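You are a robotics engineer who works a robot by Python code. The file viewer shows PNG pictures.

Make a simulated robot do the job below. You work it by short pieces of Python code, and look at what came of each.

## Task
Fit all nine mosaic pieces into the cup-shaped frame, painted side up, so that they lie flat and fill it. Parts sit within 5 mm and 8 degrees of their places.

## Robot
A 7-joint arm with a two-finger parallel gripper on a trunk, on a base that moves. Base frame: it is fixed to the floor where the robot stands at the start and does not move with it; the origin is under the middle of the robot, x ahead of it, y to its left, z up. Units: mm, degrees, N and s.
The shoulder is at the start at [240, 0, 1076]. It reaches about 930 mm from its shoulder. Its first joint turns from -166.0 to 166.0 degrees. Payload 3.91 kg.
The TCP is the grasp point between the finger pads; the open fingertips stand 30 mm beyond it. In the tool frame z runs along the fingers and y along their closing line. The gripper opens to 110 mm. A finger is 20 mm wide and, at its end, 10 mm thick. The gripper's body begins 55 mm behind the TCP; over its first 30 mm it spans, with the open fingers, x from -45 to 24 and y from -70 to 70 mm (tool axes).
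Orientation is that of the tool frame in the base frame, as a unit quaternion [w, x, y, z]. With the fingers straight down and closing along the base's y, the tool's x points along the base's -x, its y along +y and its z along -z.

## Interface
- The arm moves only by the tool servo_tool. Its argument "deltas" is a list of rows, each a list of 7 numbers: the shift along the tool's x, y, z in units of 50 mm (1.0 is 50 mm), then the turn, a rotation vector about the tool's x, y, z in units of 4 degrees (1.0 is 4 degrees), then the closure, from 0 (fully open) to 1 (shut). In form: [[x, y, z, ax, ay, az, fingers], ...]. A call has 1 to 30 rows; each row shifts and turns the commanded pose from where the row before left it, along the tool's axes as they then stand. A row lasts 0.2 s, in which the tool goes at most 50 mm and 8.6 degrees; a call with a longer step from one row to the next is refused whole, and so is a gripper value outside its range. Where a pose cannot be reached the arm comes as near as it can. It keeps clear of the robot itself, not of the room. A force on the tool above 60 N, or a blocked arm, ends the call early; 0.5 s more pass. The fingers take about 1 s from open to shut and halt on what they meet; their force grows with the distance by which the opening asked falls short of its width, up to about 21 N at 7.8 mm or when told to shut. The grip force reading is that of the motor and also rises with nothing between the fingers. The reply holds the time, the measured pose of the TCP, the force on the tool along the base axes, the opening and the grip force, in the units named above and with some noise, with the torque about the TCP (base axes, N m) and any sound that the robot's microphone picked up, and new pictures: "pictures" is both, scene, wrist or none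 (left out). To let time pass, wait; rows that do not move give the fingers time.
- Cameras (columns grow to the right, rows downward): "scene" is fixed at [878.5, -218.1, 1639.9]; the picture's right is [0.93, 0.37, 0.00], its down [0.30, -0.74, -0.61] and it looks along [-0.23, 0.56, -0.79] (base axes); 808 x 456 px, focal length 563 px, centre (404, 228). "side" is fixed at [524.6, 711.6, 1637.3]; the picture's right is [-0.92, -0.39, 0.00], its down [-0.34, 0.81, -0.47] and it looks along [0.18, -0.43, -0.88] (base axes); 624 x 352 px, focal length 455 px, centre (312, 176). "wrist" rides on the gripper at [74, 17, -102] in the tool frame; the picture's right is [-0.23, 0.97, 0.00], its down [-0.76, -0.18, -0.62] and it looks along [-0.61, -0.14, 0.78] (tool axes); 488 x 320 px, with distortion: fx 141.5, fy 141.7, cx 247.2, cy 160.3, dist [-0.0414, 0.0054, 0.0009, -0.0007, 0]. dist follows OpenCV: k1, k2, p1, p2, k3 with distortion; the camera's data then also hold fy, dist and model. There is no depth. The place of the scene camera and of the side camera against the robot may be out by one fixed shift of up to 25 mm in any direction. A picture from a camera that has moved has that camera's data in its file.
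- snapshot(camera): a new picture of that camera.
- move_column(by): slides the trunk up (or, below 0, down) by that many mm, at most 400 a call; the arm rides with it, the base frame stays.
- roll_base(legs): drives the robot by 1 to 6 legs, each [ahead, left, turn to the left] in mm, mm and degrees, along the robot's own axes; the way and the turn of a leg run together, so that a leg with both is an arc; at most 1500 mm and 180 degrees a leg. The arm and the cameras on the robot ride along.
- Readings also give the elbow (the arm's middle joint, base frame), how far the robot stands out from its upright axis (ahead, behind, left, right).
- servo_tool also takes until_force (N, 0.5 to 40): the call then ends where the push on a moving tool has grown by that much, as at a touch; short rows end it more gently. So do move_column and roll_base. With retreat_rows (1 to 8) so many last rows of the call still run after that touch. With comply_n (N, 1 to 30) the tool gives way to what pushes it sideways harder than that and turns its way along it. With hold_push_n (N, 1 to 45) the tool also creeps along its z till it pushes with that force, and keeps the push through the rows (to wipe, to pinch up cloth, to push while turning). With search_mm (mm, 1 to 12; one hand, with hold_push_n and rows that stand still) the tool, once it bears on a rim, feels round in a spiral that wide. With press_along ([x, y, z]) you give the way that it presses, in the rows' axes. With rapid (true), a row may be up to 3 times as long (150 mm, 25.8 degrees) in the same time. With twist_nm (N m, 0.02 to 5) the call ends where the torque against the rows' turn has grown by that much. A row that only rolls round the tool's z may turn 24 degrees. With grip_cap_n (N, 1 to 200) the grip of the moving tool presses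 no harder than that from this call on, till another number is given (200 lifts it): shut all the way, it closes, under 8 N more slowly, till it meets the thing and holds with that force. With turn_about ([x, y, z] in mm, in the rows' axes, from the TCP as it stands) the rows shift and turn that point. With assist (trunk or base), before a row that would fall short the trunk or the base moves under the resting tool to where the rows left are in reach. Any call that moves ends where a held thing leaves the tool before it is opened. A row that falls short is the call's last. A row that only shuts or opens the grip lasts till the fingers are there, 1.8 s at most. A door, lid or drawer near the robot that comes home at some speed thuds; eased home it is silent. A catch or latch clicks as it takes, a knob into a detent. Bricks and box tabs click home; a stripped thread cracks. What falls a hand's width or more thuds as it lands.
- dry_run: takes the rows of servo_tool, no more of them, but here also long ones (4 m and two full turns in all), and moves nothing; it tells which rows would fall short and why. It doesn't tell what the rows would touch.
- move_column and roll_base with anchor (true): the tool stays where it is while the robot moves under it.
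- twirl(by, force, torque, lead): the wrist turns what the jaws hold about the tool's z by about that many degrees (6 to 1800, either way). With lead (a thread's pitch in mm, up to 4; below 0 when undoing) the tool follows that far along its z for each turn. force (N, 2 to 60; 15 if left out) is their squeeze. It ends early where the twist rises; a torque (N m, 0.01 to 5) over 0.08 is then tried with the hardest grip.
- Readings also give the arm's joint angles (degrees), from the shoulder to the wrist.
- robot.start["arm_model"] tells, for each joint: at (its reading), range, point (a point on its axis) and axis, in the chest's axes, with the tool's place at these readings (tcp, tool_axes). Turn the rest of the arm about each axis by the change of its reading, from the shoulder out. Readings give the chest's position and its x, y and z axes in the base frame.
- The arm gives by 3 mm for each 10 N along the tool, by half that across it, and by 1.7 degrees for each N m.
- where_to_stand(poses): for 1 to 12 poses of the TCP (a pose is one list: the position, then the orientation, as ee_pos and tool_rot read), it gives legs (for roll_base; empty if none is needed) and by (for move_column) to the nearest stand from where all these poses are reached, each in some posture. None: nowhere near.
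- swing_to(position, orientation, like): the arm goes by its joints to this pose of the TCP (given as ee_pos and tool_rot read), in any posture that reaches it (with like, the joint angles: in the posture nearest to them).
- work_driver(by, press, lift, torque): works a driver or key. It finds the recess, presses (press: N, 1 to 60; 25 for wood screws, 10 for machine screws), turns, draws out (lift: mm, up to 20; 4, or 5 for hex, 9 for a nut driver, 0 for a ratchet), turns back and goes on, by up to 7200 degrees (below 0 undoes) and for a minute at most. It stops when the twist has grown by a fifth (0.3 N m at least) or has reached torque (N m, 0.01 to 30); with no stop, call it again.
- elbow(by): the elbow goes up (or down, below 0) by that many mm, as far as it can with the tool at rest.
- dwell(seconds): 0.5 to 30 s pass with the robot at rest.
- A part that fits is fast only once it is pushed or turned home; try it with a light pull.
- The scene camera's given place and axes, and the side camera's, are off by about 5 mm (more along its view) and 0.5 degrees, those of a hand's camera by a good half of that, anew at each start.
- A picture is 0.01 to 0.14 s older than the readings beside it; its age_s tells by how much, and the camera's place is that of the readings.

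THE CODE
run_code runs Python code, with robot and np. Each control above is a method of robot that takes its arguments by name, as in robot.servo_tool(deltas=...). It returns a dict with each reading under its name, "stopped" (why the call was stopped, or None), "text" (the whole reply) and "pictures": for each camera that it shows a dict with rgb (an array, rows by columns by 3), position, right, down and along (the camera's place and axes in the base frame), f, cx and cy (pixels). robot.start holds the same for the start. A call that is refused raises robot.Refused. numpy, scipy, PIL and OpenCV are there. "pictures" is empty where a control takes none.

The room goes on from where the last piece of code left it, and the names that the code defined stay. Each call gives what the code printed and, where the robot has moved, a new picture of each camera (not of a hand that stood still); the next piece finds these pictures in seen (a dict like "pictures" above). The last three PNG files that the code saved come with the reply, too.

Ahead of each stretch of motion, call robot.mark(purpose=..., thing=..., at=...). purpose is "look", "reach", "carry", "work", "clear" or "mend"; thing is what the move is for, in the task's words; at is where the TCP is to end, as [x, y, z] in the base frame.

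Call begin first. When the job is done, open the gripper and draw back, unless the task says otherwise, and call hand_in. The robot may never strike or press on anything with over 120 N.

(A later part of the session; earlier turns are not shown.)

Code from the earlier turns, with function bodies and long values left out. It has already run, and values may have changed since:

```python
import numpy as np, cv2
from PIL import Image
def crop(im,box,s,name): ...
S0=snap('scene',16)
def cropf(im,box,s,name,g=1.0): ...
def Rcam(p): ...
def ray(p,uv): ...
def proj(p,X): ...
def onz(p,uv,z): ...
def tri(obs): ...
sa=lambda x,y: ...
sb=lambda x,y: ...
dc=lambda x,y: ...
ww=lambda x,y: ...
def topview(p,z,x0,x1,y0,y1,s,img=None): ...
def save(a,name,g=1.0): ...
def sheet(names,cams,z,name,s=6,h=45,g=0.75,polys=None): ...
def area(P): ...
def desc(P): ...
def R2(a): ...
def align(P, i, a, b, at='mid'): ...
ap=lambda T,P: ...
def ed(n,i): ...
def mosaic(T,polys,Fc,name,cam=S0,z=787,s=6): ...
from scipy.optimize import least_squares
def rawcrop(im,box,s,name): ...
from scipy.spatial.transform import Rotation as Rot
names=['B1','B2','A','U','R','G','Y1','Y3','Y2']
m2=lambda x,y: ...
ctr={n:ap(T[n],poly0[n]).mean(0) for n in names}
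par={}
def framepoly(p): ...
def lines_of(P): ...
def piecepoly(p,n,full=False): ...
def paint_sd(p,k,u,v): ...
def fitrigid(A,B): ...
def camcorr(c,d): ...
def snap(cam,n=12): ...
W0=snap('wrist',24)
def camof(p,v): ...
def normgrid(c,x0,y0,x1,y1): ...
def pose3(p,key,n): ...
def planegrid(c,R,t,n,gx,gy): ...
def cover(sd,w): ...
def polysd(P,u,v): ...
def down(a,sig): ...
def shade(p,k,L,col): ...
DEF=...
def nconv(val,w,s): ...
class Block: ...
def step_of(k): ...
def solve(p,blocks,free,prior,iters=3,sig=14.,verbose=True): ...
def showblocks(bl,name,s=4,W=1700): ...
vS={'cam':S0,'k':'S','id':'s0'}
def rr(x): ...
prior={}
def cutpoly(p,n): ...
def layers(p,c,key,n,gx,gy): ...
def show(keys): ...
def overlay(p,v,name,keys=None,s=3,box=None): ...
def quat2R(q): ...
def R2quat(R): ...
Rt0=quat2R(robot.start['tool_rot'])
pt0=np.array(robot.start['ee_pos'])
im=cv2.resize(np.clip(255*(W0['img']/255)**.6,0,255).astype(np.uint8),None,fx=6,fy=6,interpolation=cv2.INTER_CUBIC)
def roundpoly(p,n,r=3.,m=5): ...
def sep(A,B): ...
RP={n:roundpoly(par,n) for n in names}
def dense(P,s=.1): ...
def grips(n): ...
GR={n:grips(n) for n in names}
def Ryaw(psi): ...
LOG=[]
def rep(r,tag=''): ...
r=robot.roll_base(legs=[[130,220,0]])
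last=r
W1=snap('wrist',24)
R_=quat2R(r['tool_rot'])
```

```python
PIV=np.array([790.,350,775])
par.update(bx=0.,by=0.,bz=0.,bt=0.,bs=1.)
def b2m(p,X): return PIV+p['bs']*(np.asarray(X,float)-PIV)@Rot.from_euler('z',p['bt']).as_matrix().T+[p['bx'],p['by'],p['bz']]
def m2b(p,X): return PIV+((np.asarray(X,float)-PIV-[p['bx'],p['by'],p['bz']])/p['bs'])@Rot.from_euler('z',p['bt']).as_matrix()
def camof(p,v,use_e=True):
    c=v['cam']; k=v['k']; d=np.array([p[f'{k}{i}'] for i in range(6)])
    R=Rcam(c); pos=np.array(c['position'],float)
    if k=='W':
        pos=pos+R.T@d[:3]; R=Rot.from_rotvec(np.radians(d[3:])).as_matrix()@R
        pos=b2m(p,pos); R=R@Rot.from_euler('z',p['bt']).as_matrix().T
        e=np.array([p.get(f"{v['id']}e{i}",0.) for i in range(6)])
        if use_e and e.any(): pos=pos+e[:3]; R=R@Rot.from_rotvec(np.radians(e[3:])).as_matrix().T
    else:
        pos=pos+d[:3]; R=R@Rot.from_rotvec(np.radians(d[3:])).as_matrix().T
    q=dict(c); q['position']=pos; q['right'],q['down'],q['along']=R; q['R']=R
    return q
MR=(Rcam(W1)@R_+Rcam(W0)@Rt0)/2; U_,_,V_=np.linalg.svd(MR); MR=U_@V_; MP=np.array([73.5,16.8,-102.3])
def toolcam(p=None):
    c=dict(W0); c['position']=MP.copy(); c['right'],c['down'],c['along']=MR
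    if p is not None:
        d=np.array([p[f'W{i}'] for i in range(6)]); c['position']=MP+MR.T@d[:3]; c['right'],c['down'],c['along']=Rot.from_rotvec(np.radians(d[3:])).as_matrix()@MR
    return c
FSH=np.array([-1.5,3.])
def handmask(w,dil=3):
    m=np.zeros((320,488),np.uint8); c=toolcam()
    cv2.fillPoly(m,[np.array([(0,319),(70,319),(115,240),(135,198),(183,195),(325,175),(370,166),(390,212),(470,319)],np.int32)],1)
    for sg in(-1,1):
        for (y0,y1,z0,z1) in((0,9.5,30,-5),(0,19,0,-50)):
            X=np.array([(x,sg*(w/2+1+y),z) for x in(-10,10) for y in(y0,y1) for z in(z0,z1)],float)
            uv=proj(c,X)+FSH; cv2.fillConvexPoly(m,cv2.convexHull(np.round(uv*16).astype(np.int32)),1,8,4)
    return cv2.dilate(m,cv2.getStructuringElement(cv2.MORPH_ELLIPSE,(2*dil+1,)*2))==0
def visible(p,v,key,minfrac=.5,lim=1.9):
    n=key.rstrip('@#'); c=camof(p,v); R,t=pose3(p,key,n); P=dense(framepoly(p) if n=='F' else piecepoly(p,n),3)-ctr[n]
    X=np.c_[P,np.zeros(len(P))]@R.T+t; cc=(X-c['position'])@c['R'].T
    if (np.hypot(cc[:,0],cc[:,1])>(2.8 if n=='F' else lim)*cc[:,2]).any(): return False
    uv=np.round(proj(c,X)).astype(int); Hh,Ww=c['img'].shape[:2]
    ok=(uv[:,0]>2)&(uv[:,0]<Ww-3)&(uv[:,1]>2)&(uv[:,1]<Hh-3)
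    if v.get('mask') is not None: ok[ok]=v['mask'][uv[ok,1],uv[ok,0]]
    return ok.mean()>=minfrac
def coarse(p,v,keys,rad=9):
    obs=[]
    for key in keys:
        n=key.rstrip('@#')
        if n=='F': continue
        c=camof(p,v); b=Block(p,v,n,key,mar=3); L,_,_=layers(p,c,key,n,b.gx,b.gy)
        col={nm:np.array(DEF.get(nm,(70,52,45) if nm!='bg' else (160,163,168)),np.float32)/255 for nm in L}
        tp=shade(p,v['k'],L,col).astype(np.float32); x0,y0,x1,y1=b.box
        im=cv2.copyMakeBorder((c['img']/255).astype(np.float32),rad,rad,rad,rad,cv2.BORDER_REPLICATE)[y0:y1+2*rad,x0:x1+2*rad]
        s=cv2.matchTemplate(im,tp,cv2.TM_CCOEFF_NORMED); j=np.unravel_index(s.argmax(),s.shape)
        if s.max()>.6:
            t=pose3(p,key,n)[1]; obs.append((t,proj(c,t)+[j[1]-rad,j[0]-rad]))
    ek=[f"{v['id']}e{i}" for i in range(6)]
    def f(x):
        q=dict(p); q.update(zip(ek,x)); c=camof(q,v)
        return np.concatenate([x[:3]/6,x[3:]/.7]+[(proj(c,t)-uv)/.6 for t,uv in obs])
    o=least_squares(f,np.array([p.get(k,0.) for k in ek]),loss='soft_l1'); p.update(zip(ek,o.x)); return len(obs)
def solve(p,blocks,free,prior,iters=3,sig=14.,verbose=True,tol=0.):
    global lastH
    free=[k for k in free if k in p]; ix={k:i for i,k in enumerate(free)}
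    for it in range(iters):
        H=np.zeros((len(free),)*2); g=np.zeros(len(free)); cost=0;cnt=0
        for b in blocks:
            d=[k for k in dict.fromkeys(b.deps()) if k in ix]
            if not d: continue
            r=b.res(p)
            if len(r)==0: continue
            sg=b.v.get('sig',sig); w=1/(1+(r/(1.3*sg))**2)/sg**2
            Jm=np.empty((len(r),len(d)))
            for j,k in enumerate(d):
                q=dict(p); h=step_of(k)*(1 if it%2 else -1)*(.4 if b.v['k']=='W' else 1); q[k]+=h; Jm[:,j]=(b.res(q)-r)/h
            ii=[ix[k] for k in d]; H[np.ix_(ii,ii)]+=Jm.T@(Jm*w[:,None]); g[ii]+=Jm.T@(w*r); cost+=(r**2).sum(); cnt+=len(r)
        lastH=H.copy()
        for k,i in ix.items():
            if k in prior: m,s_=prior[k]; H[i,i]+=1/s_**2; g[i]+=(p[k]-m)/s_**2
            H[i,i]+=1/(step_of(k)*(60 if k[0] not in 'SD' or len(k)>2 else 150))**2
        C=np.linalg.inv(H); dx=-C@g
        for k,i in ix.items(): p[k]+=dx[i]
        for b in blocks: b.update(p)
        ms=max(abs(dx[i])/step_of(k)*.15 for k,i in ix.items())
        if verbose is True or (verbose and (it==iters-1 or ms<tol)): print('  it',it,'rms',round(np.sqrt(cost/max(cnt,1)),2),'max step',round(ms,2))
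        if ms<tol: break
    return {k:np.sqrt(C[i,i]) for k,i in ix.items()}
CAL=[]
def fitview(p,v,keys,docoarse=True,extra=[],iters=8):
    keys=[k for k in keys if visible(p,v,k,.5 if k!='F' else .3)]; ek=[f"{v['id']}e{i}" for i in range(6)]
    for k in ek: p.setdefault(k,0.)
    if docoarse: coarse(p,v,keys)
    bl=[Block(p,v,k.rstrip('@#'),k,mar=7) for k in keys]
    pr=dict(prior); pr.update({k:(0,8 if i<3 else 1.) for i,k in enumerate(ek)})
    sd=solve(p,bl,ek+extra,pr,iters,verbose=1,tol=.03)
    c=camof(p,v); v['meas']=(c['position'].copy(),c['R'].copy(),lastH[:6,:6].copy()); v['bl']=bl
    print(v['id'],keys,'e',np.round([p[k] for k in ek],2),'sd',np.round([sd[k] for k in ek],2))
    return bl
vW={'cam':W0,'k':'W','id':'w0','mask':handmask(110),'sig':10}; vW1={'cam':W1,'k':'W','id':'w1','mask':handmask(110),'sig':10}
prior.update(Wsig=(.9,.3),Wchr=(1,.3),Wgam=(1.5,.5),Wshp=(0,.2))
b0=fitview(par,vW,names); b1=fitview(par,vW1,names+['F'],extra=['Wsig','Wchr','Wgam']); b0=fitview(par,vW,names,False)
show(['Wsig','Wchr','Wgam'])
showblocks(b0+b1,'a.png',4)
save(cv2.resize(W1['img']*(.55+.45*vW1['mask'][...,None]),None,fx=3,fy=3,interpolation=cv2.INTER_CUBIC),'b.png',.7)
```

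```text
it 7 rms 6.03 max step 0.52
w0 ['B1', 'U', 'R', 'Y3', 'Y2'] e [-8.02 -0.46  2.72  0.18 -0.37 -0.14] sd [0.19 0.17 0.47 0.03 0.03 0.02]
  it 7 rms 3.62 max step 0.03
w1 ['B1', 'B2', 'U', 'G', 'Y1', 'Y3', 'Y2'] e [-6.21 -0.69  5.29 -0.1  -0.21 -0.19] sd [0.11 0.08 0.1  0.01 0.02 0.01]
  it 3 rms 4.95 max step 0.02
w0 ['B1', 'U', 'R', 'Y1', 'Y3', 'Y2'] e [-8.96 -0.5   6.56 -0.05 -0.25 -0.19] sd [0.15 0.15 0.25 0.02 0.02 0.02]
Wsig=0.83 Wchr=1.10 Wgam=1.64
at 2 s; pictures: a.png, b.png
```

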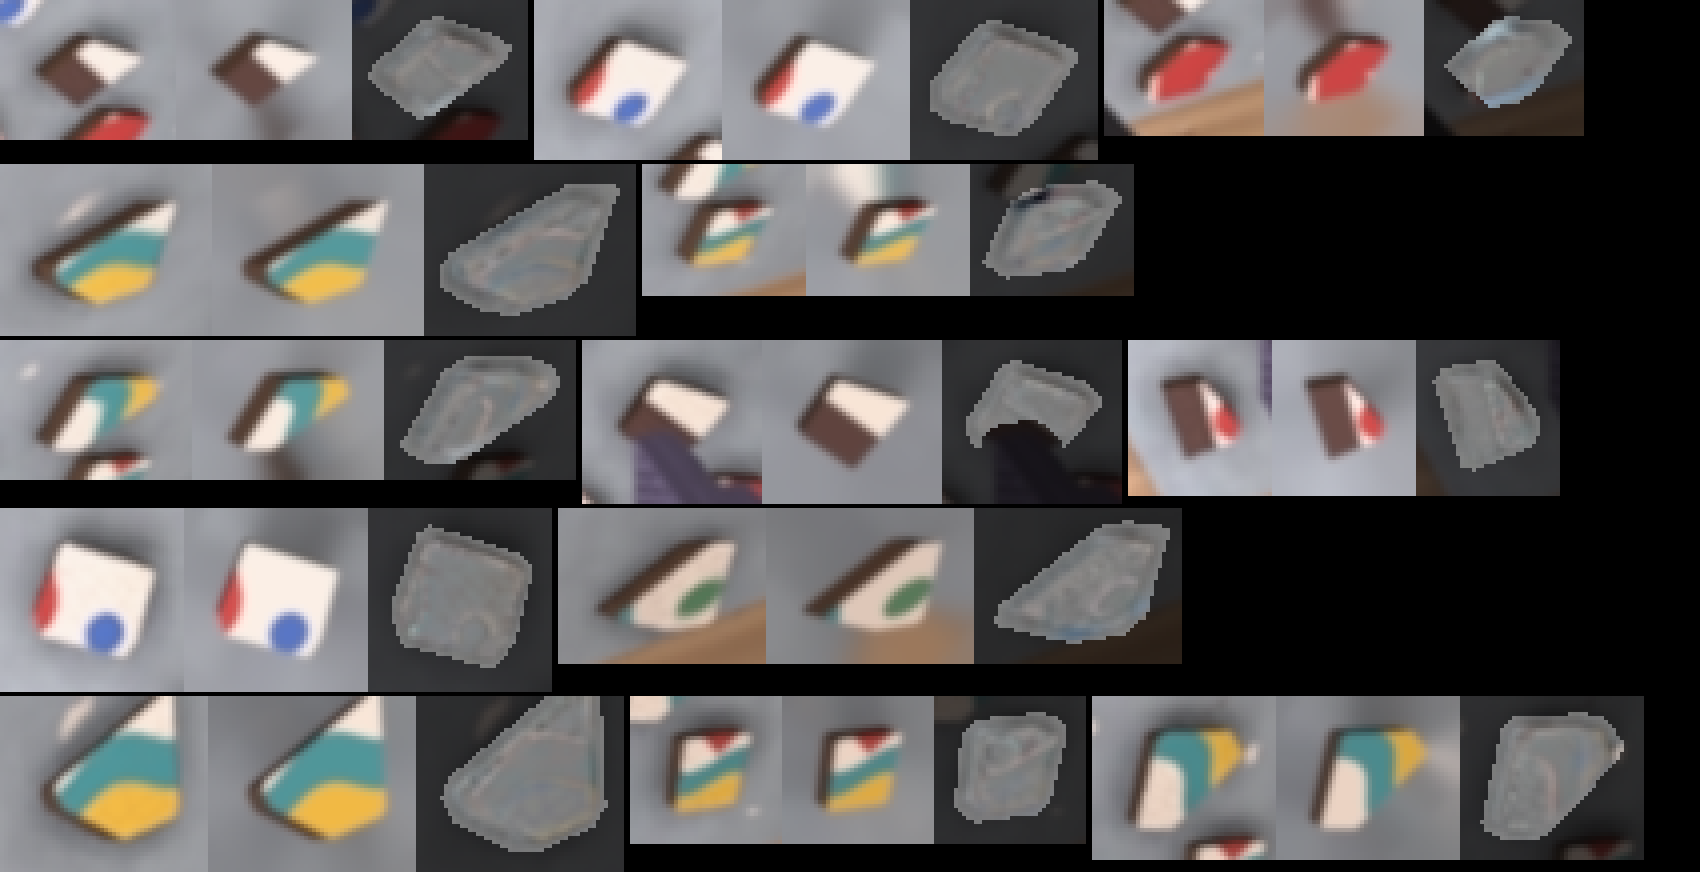

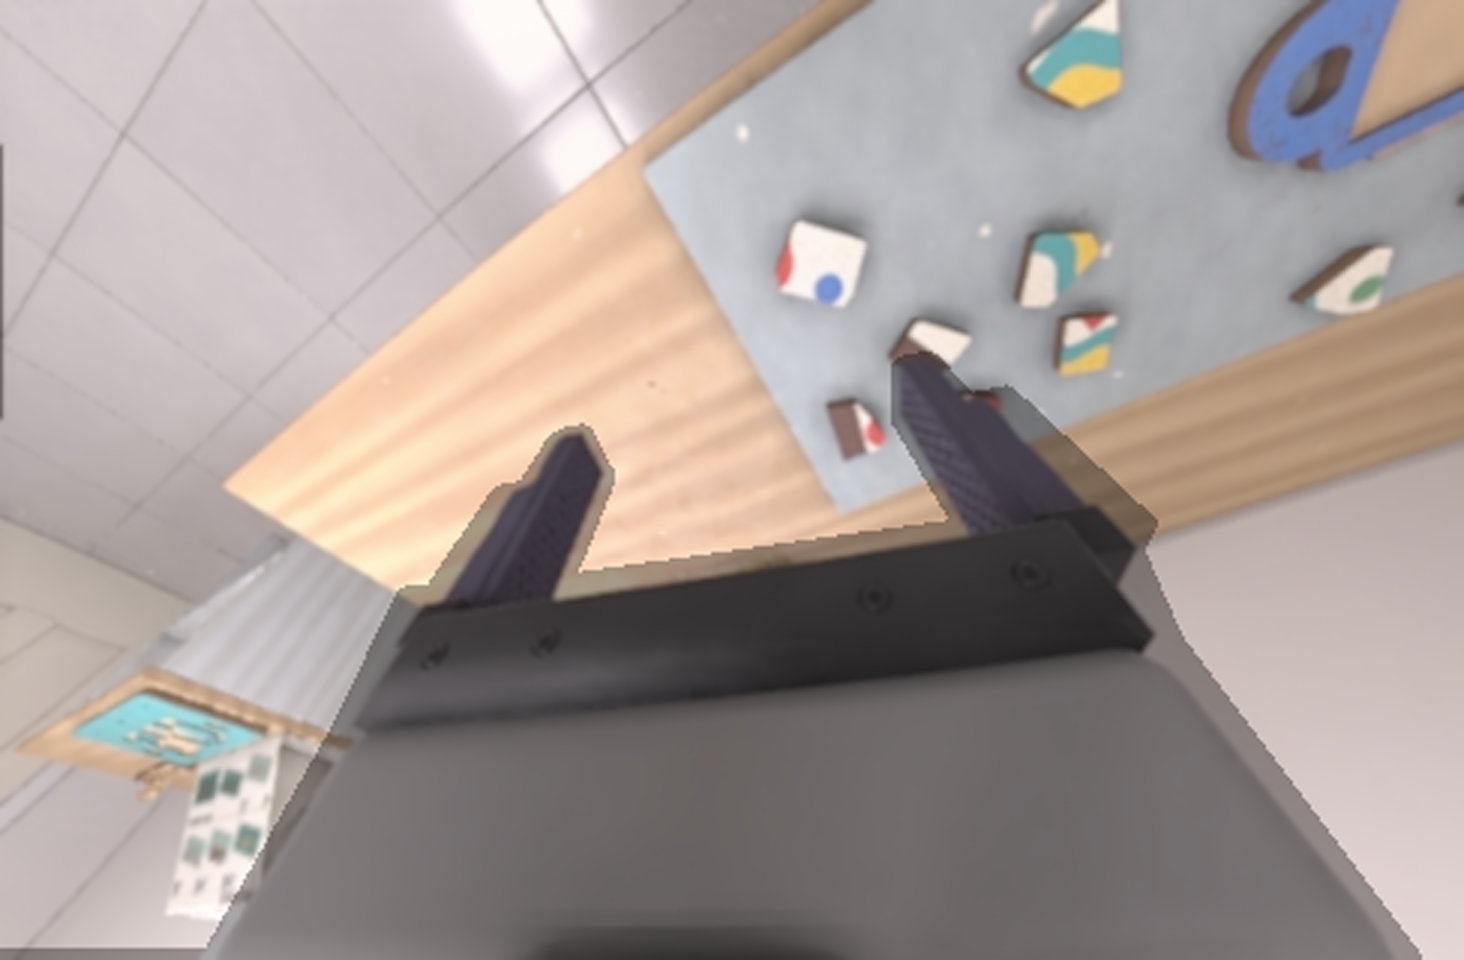

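```python
f6=lambda x,y:np.array([130+(x+.5)/6-.5,100+(y+.5)/6-.5])
FO=[((-10,55,30),f6(1022,228)),((-10,-55,30),f6(423,345)),((10,55,30),f6(1022,126)),((10,-55,30),f6(376,262))]
ck=['bx','by','bz','bt','bs']+[f'W{i}' for i in range(6)]
EXTRA=[]
def calibrate(p,views,verbose=True):
    def f(x):
        q=dict(p); q.update(zip(ck,x)); r=[x[:3]/15,[x[3]/.01,(x[4]-1)/.005],x[5:8]/3,x[8:11]/.3]
        for v in views:
            c=camof(q,v,False); pos,R,H=v['meas']; e=np.r_[pos-c['position'],np.degrees(Rot.from_matrix(R.T@c['R']).as_rotvec())]
            C=9*np.linalg.inv(H)+np.diag([.3**2]*3+[.05**2]*3); r.append(np.linalg.solve(np.linalg.cholesky(C),e)); v['err']=e
        tc=toolcam(q)
        for X,uv in FO: r.append((proj(tc,np.array(X,float))-uv)/1.5)
        for g in EXTRA: r.append(g(q))
        return np.concatenate(r)
    o=least_squares(f,[p[k] for k in ck],x_scale=[1,1,1,.003,.003,1,1,1,.1,.1,.1]); f(o.x); p.update(zip(ck,o.x))
    for v in views: p.update({f"{v['id']}e{i}":v['err'][i] for i in range(6)})
    if verbose:
        print('cal',o.x.round(3),'\n sd',np.sqrt(np.diag(np.linalg.inv(o.jac.T@o.jac))).round(3))
        for v in views[-verbose if verbose is not True else 0:]: print('  ',v['id'],v['err'].round(2))
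CAL=[vW,vW1]; calibrate(par,CAL)
print([ (proj(toolcam(par),np.array(X,float))-uv).round(1) for X,uv in FO])
def pickg(n,edge,g): return min([q for q in GR[n] if q['edge']==edge],key=lambda q:np.linalg.norm(q['g']-g))
GP={'Y1':pickg('Y1','Y3',(-45,-99.2)),'G':pickg('G','A',(58.8,-75.6)),'B1':pickg('B1','W7',(-62.4,-27.2)),'A':pickg('A','R',(57.3,-21.7)),
'B2':pickg('B2','W6',(-24.5,-22.1)),'U':pickg('U','R',(-54.9,-61.5)),'Y2':pickg('Y2','W3',(41.6,-94.4)),'Y3':pickg('Y3','R',(-5.4,-105.1)),'R':pickg('R','B2',(8.5,-58.2))}
order=list(GP)
def grasp_xy(p,n,key=None):
    key=key or n; g=GP[n]; xy=R2(p[key+'t'])@(g['g']-ctr[n])+[p[key+'x'],p[key+'y']]
    return xy,np.degrees(np.arctan2(g['nn'][1],g['nn'][0])+p[key+'t'])+90
for n in order:
    xy,ps=grasp_xy(par,n); turn=(np.degrees(par['Ft']-par[n+'t'])+180)%360-180
    g=GP[n]; oth=min((sep(np.array([xy+R2(np.radians(ps))@k for k in((-10,-g['w']/2-22),(10,-g['w']/2-22),(10,g['w']/2+22),(-10,g['w']/2+22))]),(RP[q]-ctr[q])@R2(par[q+'t']).T+[par[q+'x'],par[q+'y']]),q) for q in order[order.index(n)+1:]) if n!='R' else None
    print(n,xy.round(0),'w',round(g['w'],1),'pick',round(ps%180),'place',round(ps%180+turn),oth)
```

```text
cal [-3.936 -2.226  8.25  -0.008  1.004  1.655 -2.67   2.902  0.246 -0.171  0.211] 
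 sd [1.386 1.096 1.727 0.002 0.002 0.793 0.804 1.706 0.05  0.084 0.1  ]
   w0 [-0.32 -0.03  0.97  0.   -0.01 -0.  ]
   w1 [ 0.21  0.   -0.3  -0.05  0.03  0.  ]
[array([-0.5,  0.6]), array([ 0.8, -0.1]), array([-0.5, -0.3]), array([ 0.8, -0.9])]
Y1 [671. 273.] w 47.4 pick 18 place -156 (np.float64(80.91717709211946), 'Y2')
G [852. 513.] w 50.4 pick 22 place -54 (np.float64(24.747075521066122), 'A')
B1 [835. 197.] w 47.8 pick 139 place 200 (np.float64(13.31217480722512), 'R')
A [797. 610.] w 71.8 pick 2 place -129 (np.float64(213.90349282678048), 'Y3')
B2 [914. 136.] w 43.1 pick 9 place 106 (np.float64(26.780517705008535), 'R')
U [760. 115.] w 58.4 pick 147 place 206 (np.float64(102.95869369889422), 'Y2')
Y2 [794. 278.] w 49.7 pick 80 place 146 (np.float64(21.905538039806515), 'Y3')
Y3 [861. 318.] w 46.6 pick 85 place -76 (np.float64(44.38344913262159), 'R')
R [921. 232.] w 48.7 pick 172 place 126 None
at 2 s; pictures: none, as the robot has not moved
```

```python
GP['G']=pickg('G','W4',(58.3,-66.4))
def yaw_of(R): return np.degrees(np.arctan2(R[1,0],R[0,0]))
def tcp_from_cam(c):
    R=Rcam(c).T@MR; return c['position']-R@MP,R
def rows_from(poses,p0,R0):
    rows=[]
    for p,R,c in poses:
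        rows.append([*(R0.T@(p-p0)/50),*(np.degrees(Rot.from_matrix(R0.T@R).as_rotvec())/4),float(np.clip(c,0,1))]); p0,R0=p,R
    return [[float(x) for x in r] for r in rows]
def dry(wps):
    p0,R0=tcp_from_cam(robot.snapshot(camera='wrist')['pictures']['wrist']); ps=cur['psi']; poses=[]; pp=p0
    for p,psi in wps:
        n=max(int(np.ceil(abs(psi-ps)/60)),1)
        for k in range(1,n+1): poses.append((pp+(np.array(p)-pp)*k/n,Ryaw(ps+(psi-ps)*k/n),0))
        ps=psi; pp=np.array(p,float)
    return robot.dry_run(deltas=rows_from(poses,p0,R0))
cur={'psi':180.}
def place_xy(p,n): return R2(p['Ft'])@(GP[n]['g']-ctr['F'])+[p['Fx'],p['Fy']]
W3=lambda xy,z=815:np.r_[xy,z]
gx=lambda n:W3(grasp_xy(par,n)[0]); px_=lambda n:W3(place_xy(par,n))
r=dry([(gx('Y1'),198),(px_('Y1'),24),(gx('G'),69),(px_('G'),-7),(gx('B1'),139),(px_('B1'),200),(gx('A'),182),(px_('A'),51)]); print(r)
r=dry([(gx('Y1'),198),(px_('Y1'),24),(gx('B1'),-41),(px_('B1'),20),(gx('Y3'),85),(px_('Y3'),-76)]); print(r['text'])
r=dry([(gx('Y2'),180),(px_('Y2'),146),(gx('Y3'),265),(px_('Y3'),104)]); print(r['text'])
```

```text
{'stopped': None, 'text': 'every row is in reach', 'every row is in reach': '', 'pictures': {}}
would fall short: row 13 (row 13: joint 6, 7 at its end (1 is at the shoulder); short by 10.0 mm and 5.0 degrees; another posture of the arm reaches the last pose; with assist the robot looks for a place from which the rows are in reach)
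would fall short: row 4, 5 (row 4: joint 7 at its end (1 is at the shoulder); short by 46.0 mm and 22.0 degrees; another posture of the arm reaches the last pose; with assist the robot looks for a place from which the rows are in reach)
at 2 s; pictures: scene, wrist, side
```

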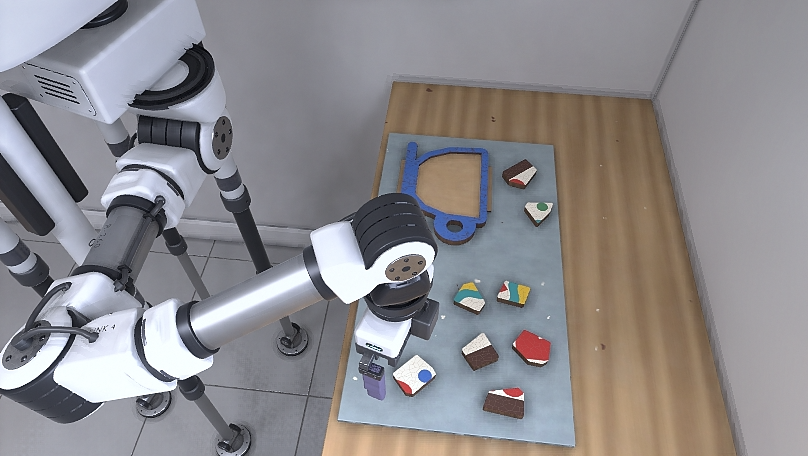

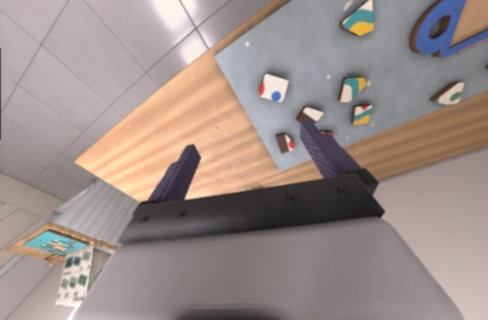

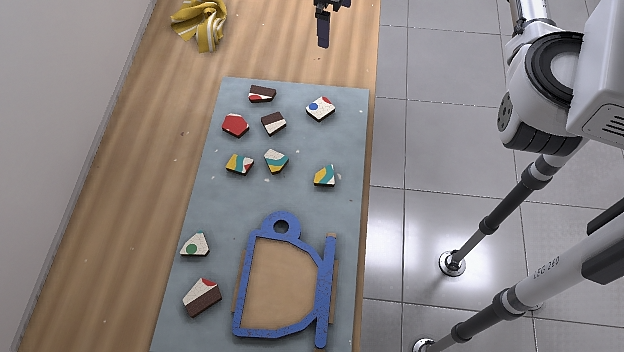

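```python
order=['Y1','Y3','Y2','G','A','B1','B2','U','R']
print(dry([(gx('Y1'),198),(px_('Y1'),24),(gx('Y3'),-95),(px_('Y3'),104),(gx('Y2'),80),(px_('Y2'),146)])['text'])
print(dry([(px_('Y2'),146),(gx('G'),69),(px_('G'),-7),(gx('A'),182),(px_('A'),51),(gx('B1'),-41),(px_('B1'),20),(gx('B2'),9),(px_('B2'),106)])['text'])
print(dry([(px_('B2'),106),(gx('U'),147),(px_('U'),206),(gx('R'),172),(px_('R'),126)])['text'])
print(dry([(gx('Y3'),85),(px_('Y3'),284)])['text'])
```

```text
every row is in reach
every row is in reach
every row is in reach
every row is in reach
at 2 s; pictures: scene, wrist, side
```

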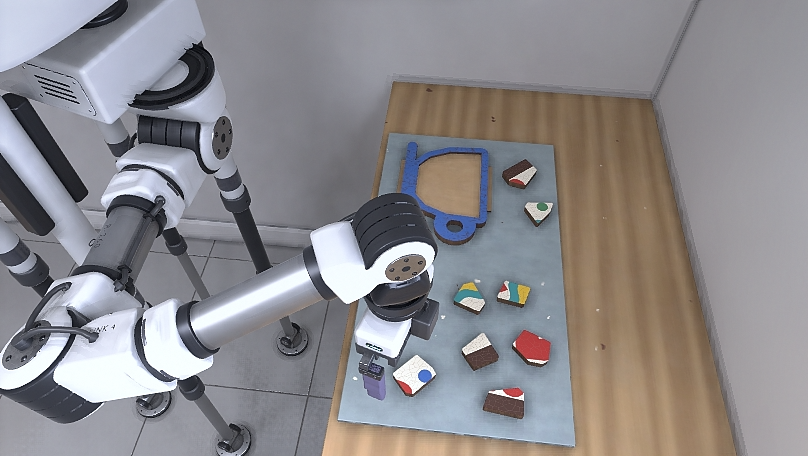

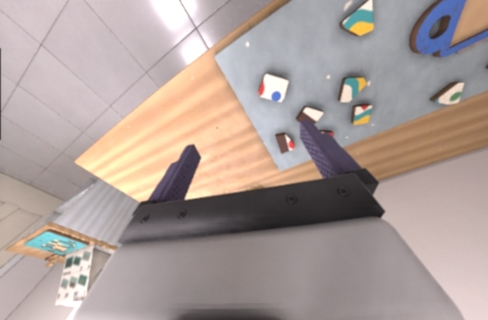

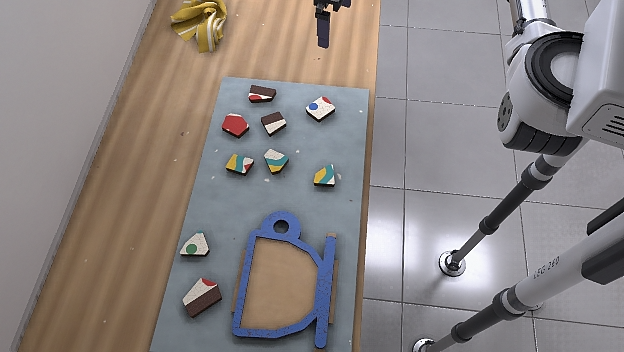

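```python
def ease(s,a=0.,b=1.,r=.3):
    """trapezoid-speed progress from a to b"""
    x=np.clip((s-a)/(b-a),0,1); v=1/(1-r)
    return np.where(x<r,v*x*x/(2*r),np.where(x>1-r,1-v*(1-x)**2/(2*r),v*(x-r/2)))
MOUNT=[]
def sense(r):
    c=robot.snapshot(camera='wrist')['pictures']['wrist']; p,R=tcp_from_cam(c)
    cur.update(p=p,R=R,w=r['grip_width']); cur['psi']+=(yaw_of(R)-cur['psi']+180)%360-180
    Rr=quat2R(r['tool_rot']); MOUNT.append((Rr.T@(c['position']-r['ee_pos']),Rcam(c)@Rr))
def run(poses,tag='',**kw):
    rows=rows_from([(p,Ryaw(a),c) for p,a,c in poses],cur['p'],cur['R'])
    r=robot.servo_tool(deltas=rows,**kw); cur['psi']=poses[-1][1]; cur['c']=poses[-1][2]; cur['aim']=np.array(poses[-1][0]); sense(r); rep(r,tag)
    print('   rows',len(rows),'tcp(cam)',cur['p'].round(2),'yaw %.2f'%cur['psi'],'err',(cur['p']-poses[-1][0]).round(2),round(cur['psi']-poses[-1][1],2),'tilt',np.degrees(cur['R'][:2,2]).round(2))
    for k in r:
        if k in('sound','sounds','heard'): print('   ',k,r[k])
    return r
def transfer(p1,psi1,c1,ztop=None,vmax=42,lift=0.,land=0.,cwin=(.15,.7)):
    p0,a0,c0=cur['p'].copy(),cur['psi'],cur['c']; p1=np.array(p1,float)
    for N in range(5,31):
        s=np.arange(N+1)/N; la=lift/N; lb=1-land/N
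        if lb-la<.25: continue
        u=ease(s,la,lb); ua=ease(s,la,lb,.15); xy=p0[:2]+u[:,None]*(p1[:2]-p0[:2])
        if ztop is None: z=p0[2]+ease(s,r=.4)*(p1[2]-p0[2])
        else: z=p0[2]+ease(s,0,min(.5,la+3.5/N),.5)*(ztop-p0[2])+ease(s,max(.5,lb-3.5/N),1,.5)*(p1[2]-ztop)
        P=np.c_[xy,z]; a=a0+ua*(psi1-a0); c=c0+ease(s,max(cwin[0],la),cwin[1])*(c1-c0)
        if np.linalg.norm(np.diff(P,axis=0),axis=1).max()<=vmax and abs(np.diff(a)).max()<=8.3: break
    return [(P[i],a[i],c[i]) for i in range(1,N+1)]
def line(p1,psi1=None,c1=None,N=4,r=.35):
    p0,a0=cur['p'].copy(),cur['psi']; psi1=a0 if psi1 is None else psi1; c1=cur['c'] if c1 is None else c1
    return [(p0+u*(np.array(p1)-p0),a0+u*(psi1-a0),c1) for u in ease(np.arange(1,N+1)/N,r=r)]
clo=lambda w:1-w/110
def pick_pose(n,psi_near,dz):
    xy,ps=grasp_xy(par,n); ps-=np.degrees(par['bt']); ps+=180*np.round((psi_near-ps)/180)
    return m2b(par,np.r_[xy,par['zm']+par['th']+30+dz]),ps
cur['c']=0.; sense(last)
n='Y1'; p1,ps=pick_pose(n,198,18); print(p1,ps)
robot.mark(purpose='reach',thing='mosaic piece, bottom left (yellow and teal)',at=[float(x) for x in pick_pose(n,198,-6)[0]])
last=run(transfer(p1,ps,clo(66),land=1.5),'hover Y1')
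def wview(i,N=24): return {'cam':snap('wrist',N),'k':'W','id':i,'mask':handmask(cur['w']),'sig':10,'tcp':(cur['p'].copy(),cur['R'].copy()),'w':cur['w']}
v2=wview('w2'); bl=fitview(par,v2,names+['F']); overlay(par,v2,'a.png')
S2=snap('scene',4); cropf(S2['img'],(340,190,500,330),7,'b.png',.7)
```

```text
[676.34987335 274.69495095 828.35425926] 198.3877944349707
hover Y1 t 5.3 pos [675.8, 275.1, 828.3] yaw -161.58 zaxis [-0.21 -0.15] F [-1.1, -0.5, 0.5] w 66.5 gf 0.0 q [58.6, 89.4, -98.5, 139.4, -96.7, 85.0, -117.4] stopped None
   rows 12 tcp(cam) [676.6  275.46 828.57] yaw 198.45 err [0.25 0.77 0.22] 0.07 tilt [-0.02  0.02]
  it 7 rms 3.96 max step 0.06
w2 ['A', 'U', 'Y1', 'F'] e [-1.04 -2.39 -1.41  0.08  0.24  0.1 ] sd [0.07 0.09 0.05 0.01 0.02 0.01]
at 5 s; pictures: scene, wrist, side, a.png, b.png
```

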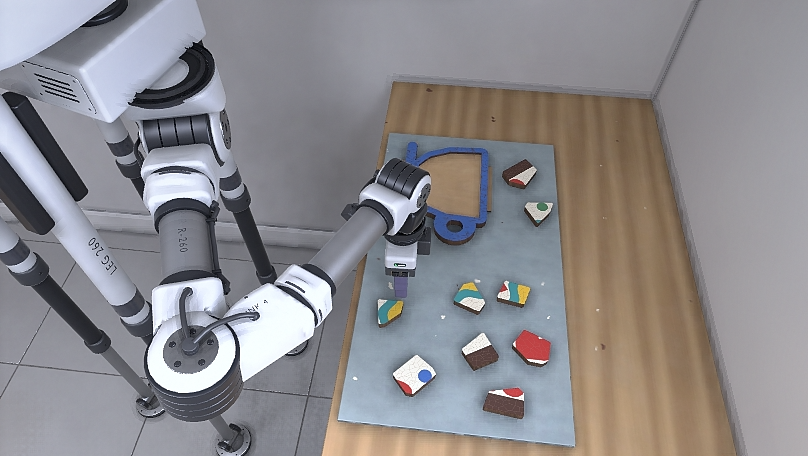

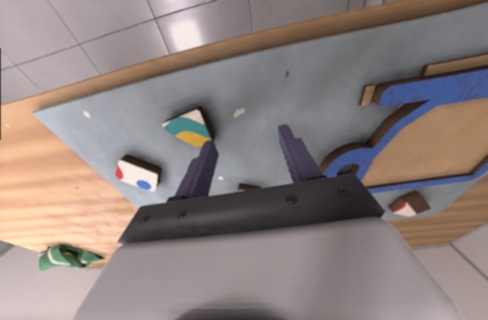

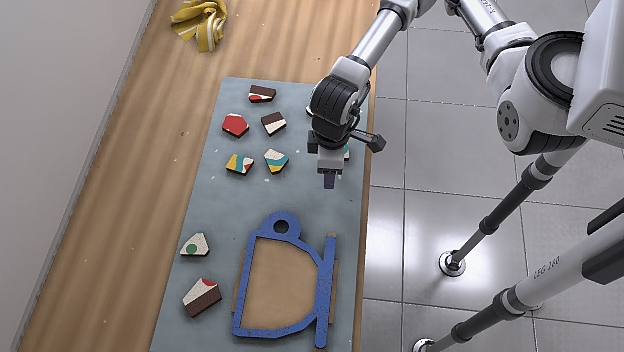

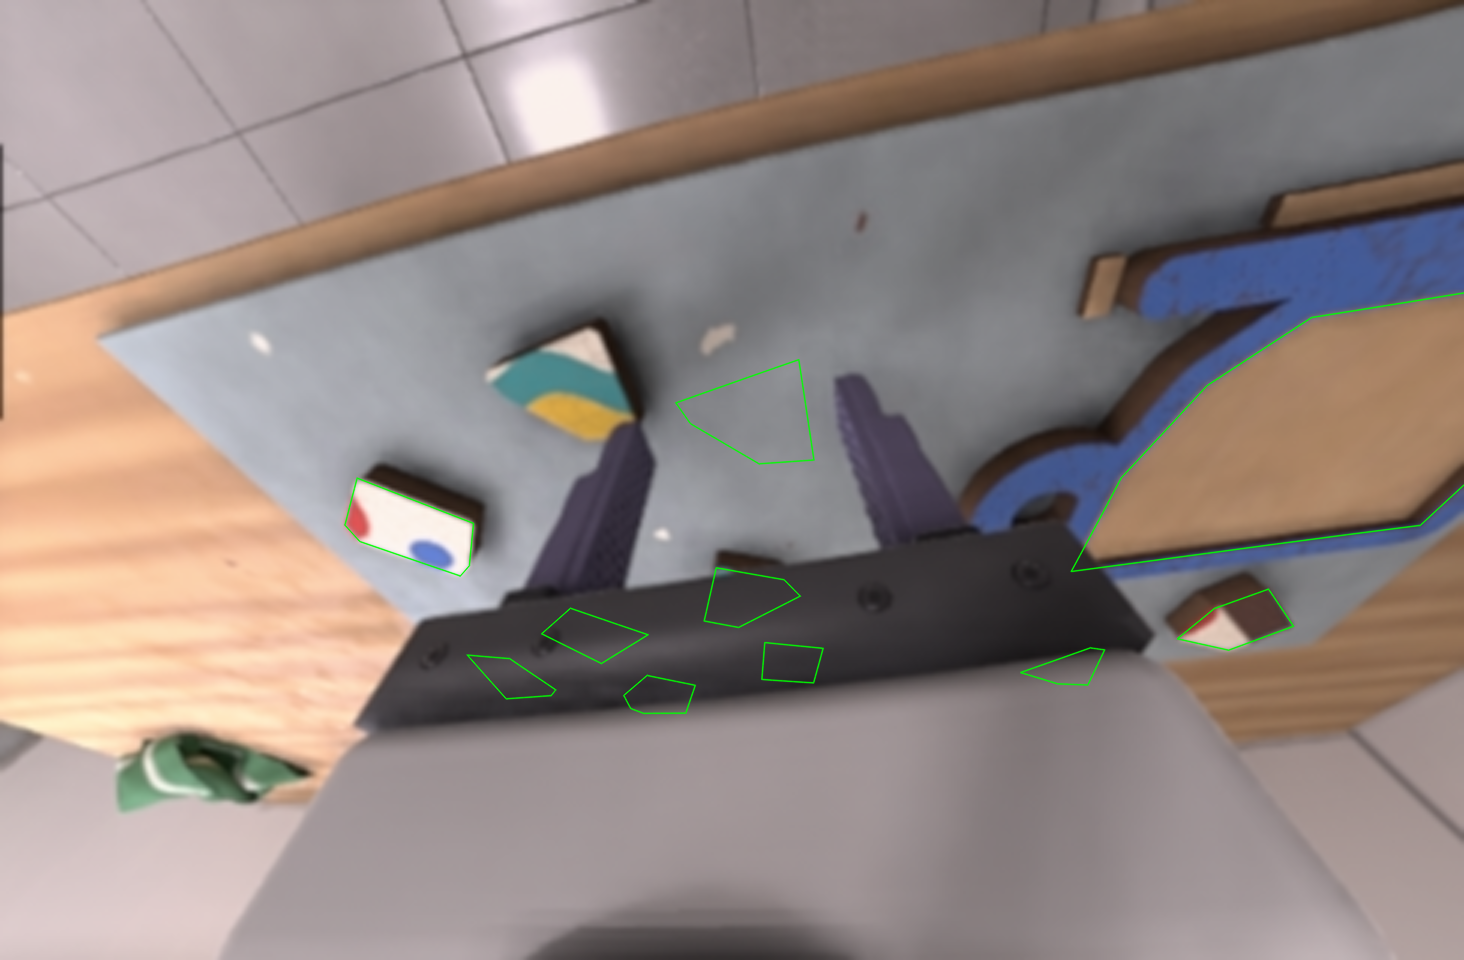

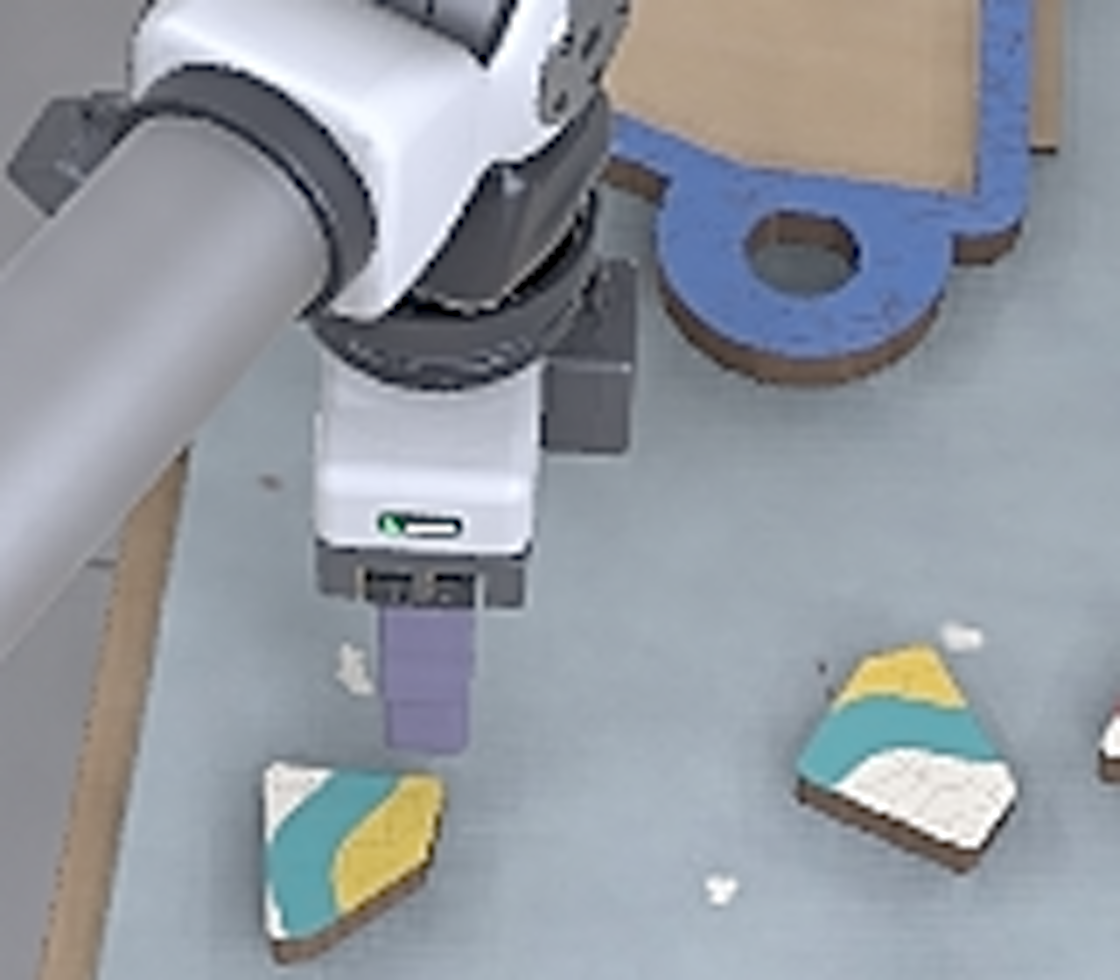

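```python
print(last['text'])
def sview(i,cam='scene',N=6): return {'cam':snap(cam,N),'k':'S' if cam=='scene' else 'D','id':i}
def refit(views,key,iters=6,pr=None,quiet=False):
    n=key.rstrip('@#'); old=np.array([par[key+a] for a in 'txy'])
    bl=[Block(par,v,n,key,mar=7) for v in views if visible(par,v,key,.3)]
    sd=solve(par,bl,[key+a for a in 'txy'],pr or {},iters,verbose=False,tol=.02)
    new=np.array([par[key+a] for a in 'txy']); d=new-old
    if not quiet: print(key,'moved %.2f deg %.2f %.2f mm'%(np.degrees(d[0]),d[1],d[2]),'rms',[round(float(np.sqrt(np.mean(b.res(par)**2))),1) for b in bl])
    return bl
vs=sview('s2'); cS=camof(par,vS); zt=par['zm']+par['th']
a=onz(cS,[sb(163,112),(340+265/7,190+763/7)],zt); print(a)
par['Y1x']+=a[1,0]-a[0,0]; par['Y1y']+=a[1,1]-a[0,1]
bl=refit([vs],'Y1',12)
keep=dict(par)
for n in names:
    if n!='Y1': refit([vs],n,3); par.update(keep)
show(['Y1t','Y1x','Y1y'])
bl+=fitview(par,v2,names+['F'],docoarse=False); showblocks(bl,'a.png',3)
CAL=[vW,vW1,v2]; calibrate(par,CAL)
cropf(v2['cam']['img'],(160,95,340,210),8,'b.png',.6)
```

```text
time: 5.3
ee_pos: [675.8, 275.1, 828.3]
tool_rot: [-0.002, -0.16, 0.987, -0.001]
force: [-1.1, -0.5, 0.5]
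moment: [0.01, 0.0, -0.02]
grip_width: 66.5
grasp_force: 0.0
joint angles: [58.6, 89.4, -98.5, 139.4, -96.7, 85.0, -117.4]
elbow: [588.3, -70.6, 1070.8]
joints allow a turn about the tool's z of: [290.0, -50.0]
trunk travel left (down, up): [-591.0, 91.0]
robot x, y, heading: [129.1, 216.5, 0.0]
stands out: [595.0, 340.0, 340.0, 354.0]
chest position: [269.2, 217.2, 1078.6]
chest axes: [[1.0, -0.0016, 0.0], [0.0016, 1.0, 0.0], [0.0, 0.0, 1.0]]
[[652.87461048 291.61129465 788.80716708]
 [647.1721757  220.56245878 788.80716708]]
Y1 moved -0.75 deg -0.50 -0.53 mm rms [5.0]
B1 moved 0.01 deg -0.00 -0.02 mm rms [5.9]
B2 moved 0.00 deg -0.02 -0.00 mm rms [5.3]
A moved -0.00 deg -0.01 0.08 mm rms [5.8]
U moved 0.01 deg 0.01 -0.00 mm rms [5.7]
R moved 0.07 deg -0.04 -0.01 mm rms [5.4]
G moved -0.05 deg 0.01 -0.04 mm rms [5.3]
Y3 moved -0.01 deg 0.00 -0.01 mm rms [6.4]
Y2 moved -0.07 deg 0.02 0.01 mm rms [6.1]
Y1t=1.73 Y1x=673.71 Y1y=200.98
  it 3 rms 3.58 max step 0.02
w2 ['A', 'U', 'Y1', 'F'] e [-1.46 -2.18 -1.44  0.06  0.18  0.07] sd [0.04 0.04 0.04 0.01 0.02 0.01]
cal [-3.839 -3.266  5.607 -0.004  1.003  2.064 -2.959  0.272  0.18  -0.097 -0.009] 
 sd [1.129 0.877 1.636 0.001 0.001 0.708 0.805 1.598 0.04  0.053 0.063]
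   w0 [-1.04  0.99  1.93 -0.09 -0.06 -0.05]
   w1 [ 0.54  0.55  0.65 -0.14 -0.01 -0.04]
   w2 [-0.14 -0.56 -0.59 -0.01  0.11  0.03]
at 5 s; pictures: a.png, b.png
```

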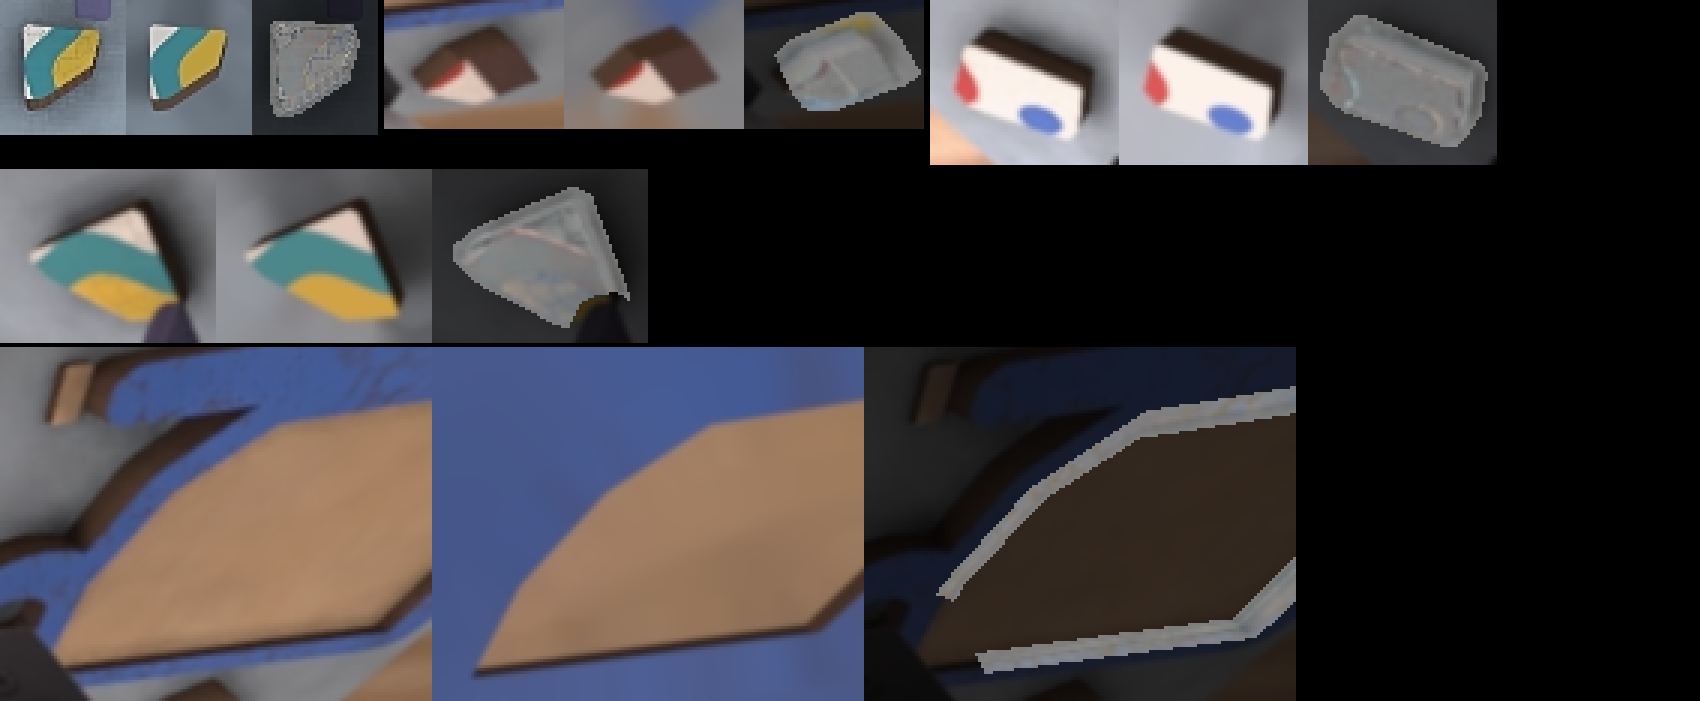

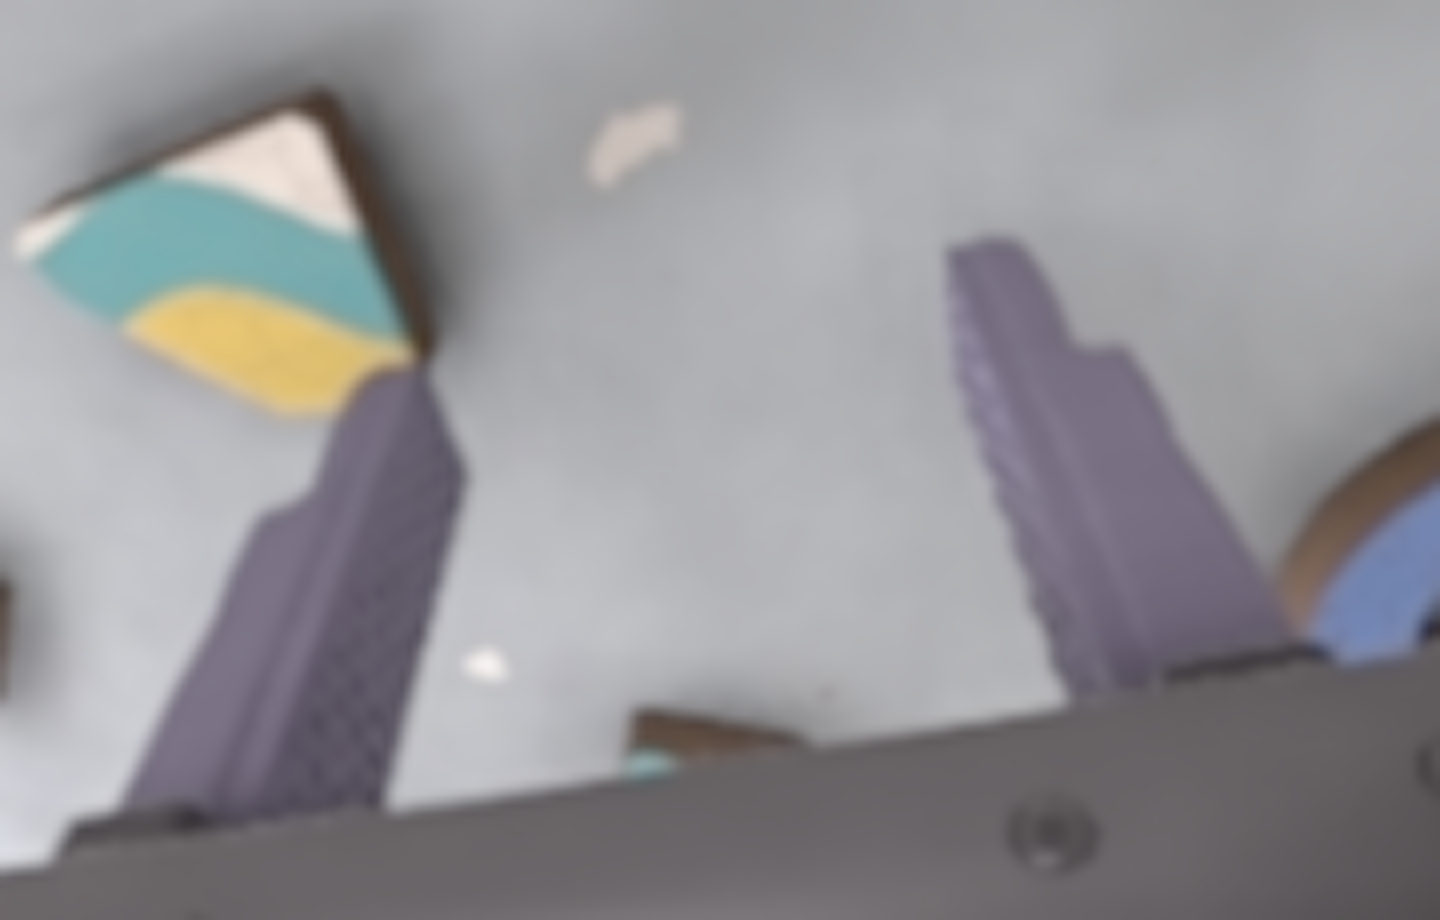

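```python
f8=lambda x,y:np.array([160+(x+.5)/8-.5,95+(y+.5)/8-.5])
FO+=[((10,33.1,30),f8(946,243)),((10,-33.1,30),f8(424,364)),((-10,-33.1,30),f8(469,475))]
calibrate(par,CAL)
print([(proj(toolcam(par),np.array(X,float))-uv).round(1) for X,uv in FO])
# fingers alone, rotation as calibrated
def ff(x):
    q=dict(par); q.update(W0=x[0],W1=x[1],W2=x[2]); tc=toolcam(q)
    return np.concatenate([proj(tc,np.array(X,float)+[0,np.sign(X[1])*x[3],0])-uv for X,uv in FO])
o=least_squares(ff,[0,0,0,0]); print(o.x.round(2),o.fun.round(1),'tool axes',(MR.T@o.x[:3]).round(2),(MR.T@[par['W0'],par['W1'],par['W2']]).round(2))
def drawfingers(v,cv,name,box,s=10):
    c=camof(par,cv); p,R=v['tcp']; im=cv2.resize(np.clip(255*(np.clip(c['img'],0,255)/255)**.7,0,255).astype(np.uint8)[box[1]:box[3],box[0]:box[2]],None,fx=s,fy=s,interpolation=cv2.INTER_CUBIC)
    h=v['w']/2
    for sg in(-1,1):
        for Q in([(-10,h,30),(10,h,30),(10,h+10,30),(-10,h+10,30)],[(-10,h+10,30),(10,h+10,30),(10,h+10,0),(-10,h+10,0)]):
            X=b2m(par,(np.array(Q)*[1,sg,1])@R.T+p); uv=(proj(c,X)-box[:2]+.5)*s-.5
            cv2.polylines(im,[np.round(uv*16).astype(np.int32)],True,(0,255,0),1,cv2.LINE_AA,4)
    Image.fromarray(im).save(name)
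drawfingers(v2,vs,'a.png',(375,255,430,315),14); vd=sview('d2','side'); drawfingers(v2,vd,'b.png',(305,150,360,205),14)
print(np.array([m[0] for m in MOUNT]).round(2))
```

```text
cal [-4.288 -3.087  6.305 -0.003  1.003  1.898 -3.056  1.022  0.18  -0.092 -0.017] 
 sd [1.021 0.715 1.485 0.001 0.001 0.553 0.636 1.47  0.04  0.052 0.061]
   w0 [-1.08  1.    1.95 -0.09 -0.06 -0.05]
   w1 [ 0.57  0.59  0.67 -0.14 -0.01 -0.04]
   w2 [-0.15 -0.59 -0.61 -0.01  0.11  0.03]
[array([-1.3,  1.2]), array([1.4, 0.6]), array([-1.5,  0.6]), array([1.4, 0. ]), array([-1.9,  0.9]), array([ 0.1, -0.9]), array([1.1, 0.2])]
[ 1.72 -2.34 -1.03  2.05] [ 0.2  0.5  0.5  0.3  0.1  0.   0.6 -0.1 -0.1  0.2 -1.  -0.9 -0.1 -0. ] tool axes [2.02 2.23 0.64] [1.28 2.25 2.7 ]
[[  72.83   16.65 -102.35]
 [  73.05   16.66 -102.31]]
at 5 s; pictures: a.png, b.png
```

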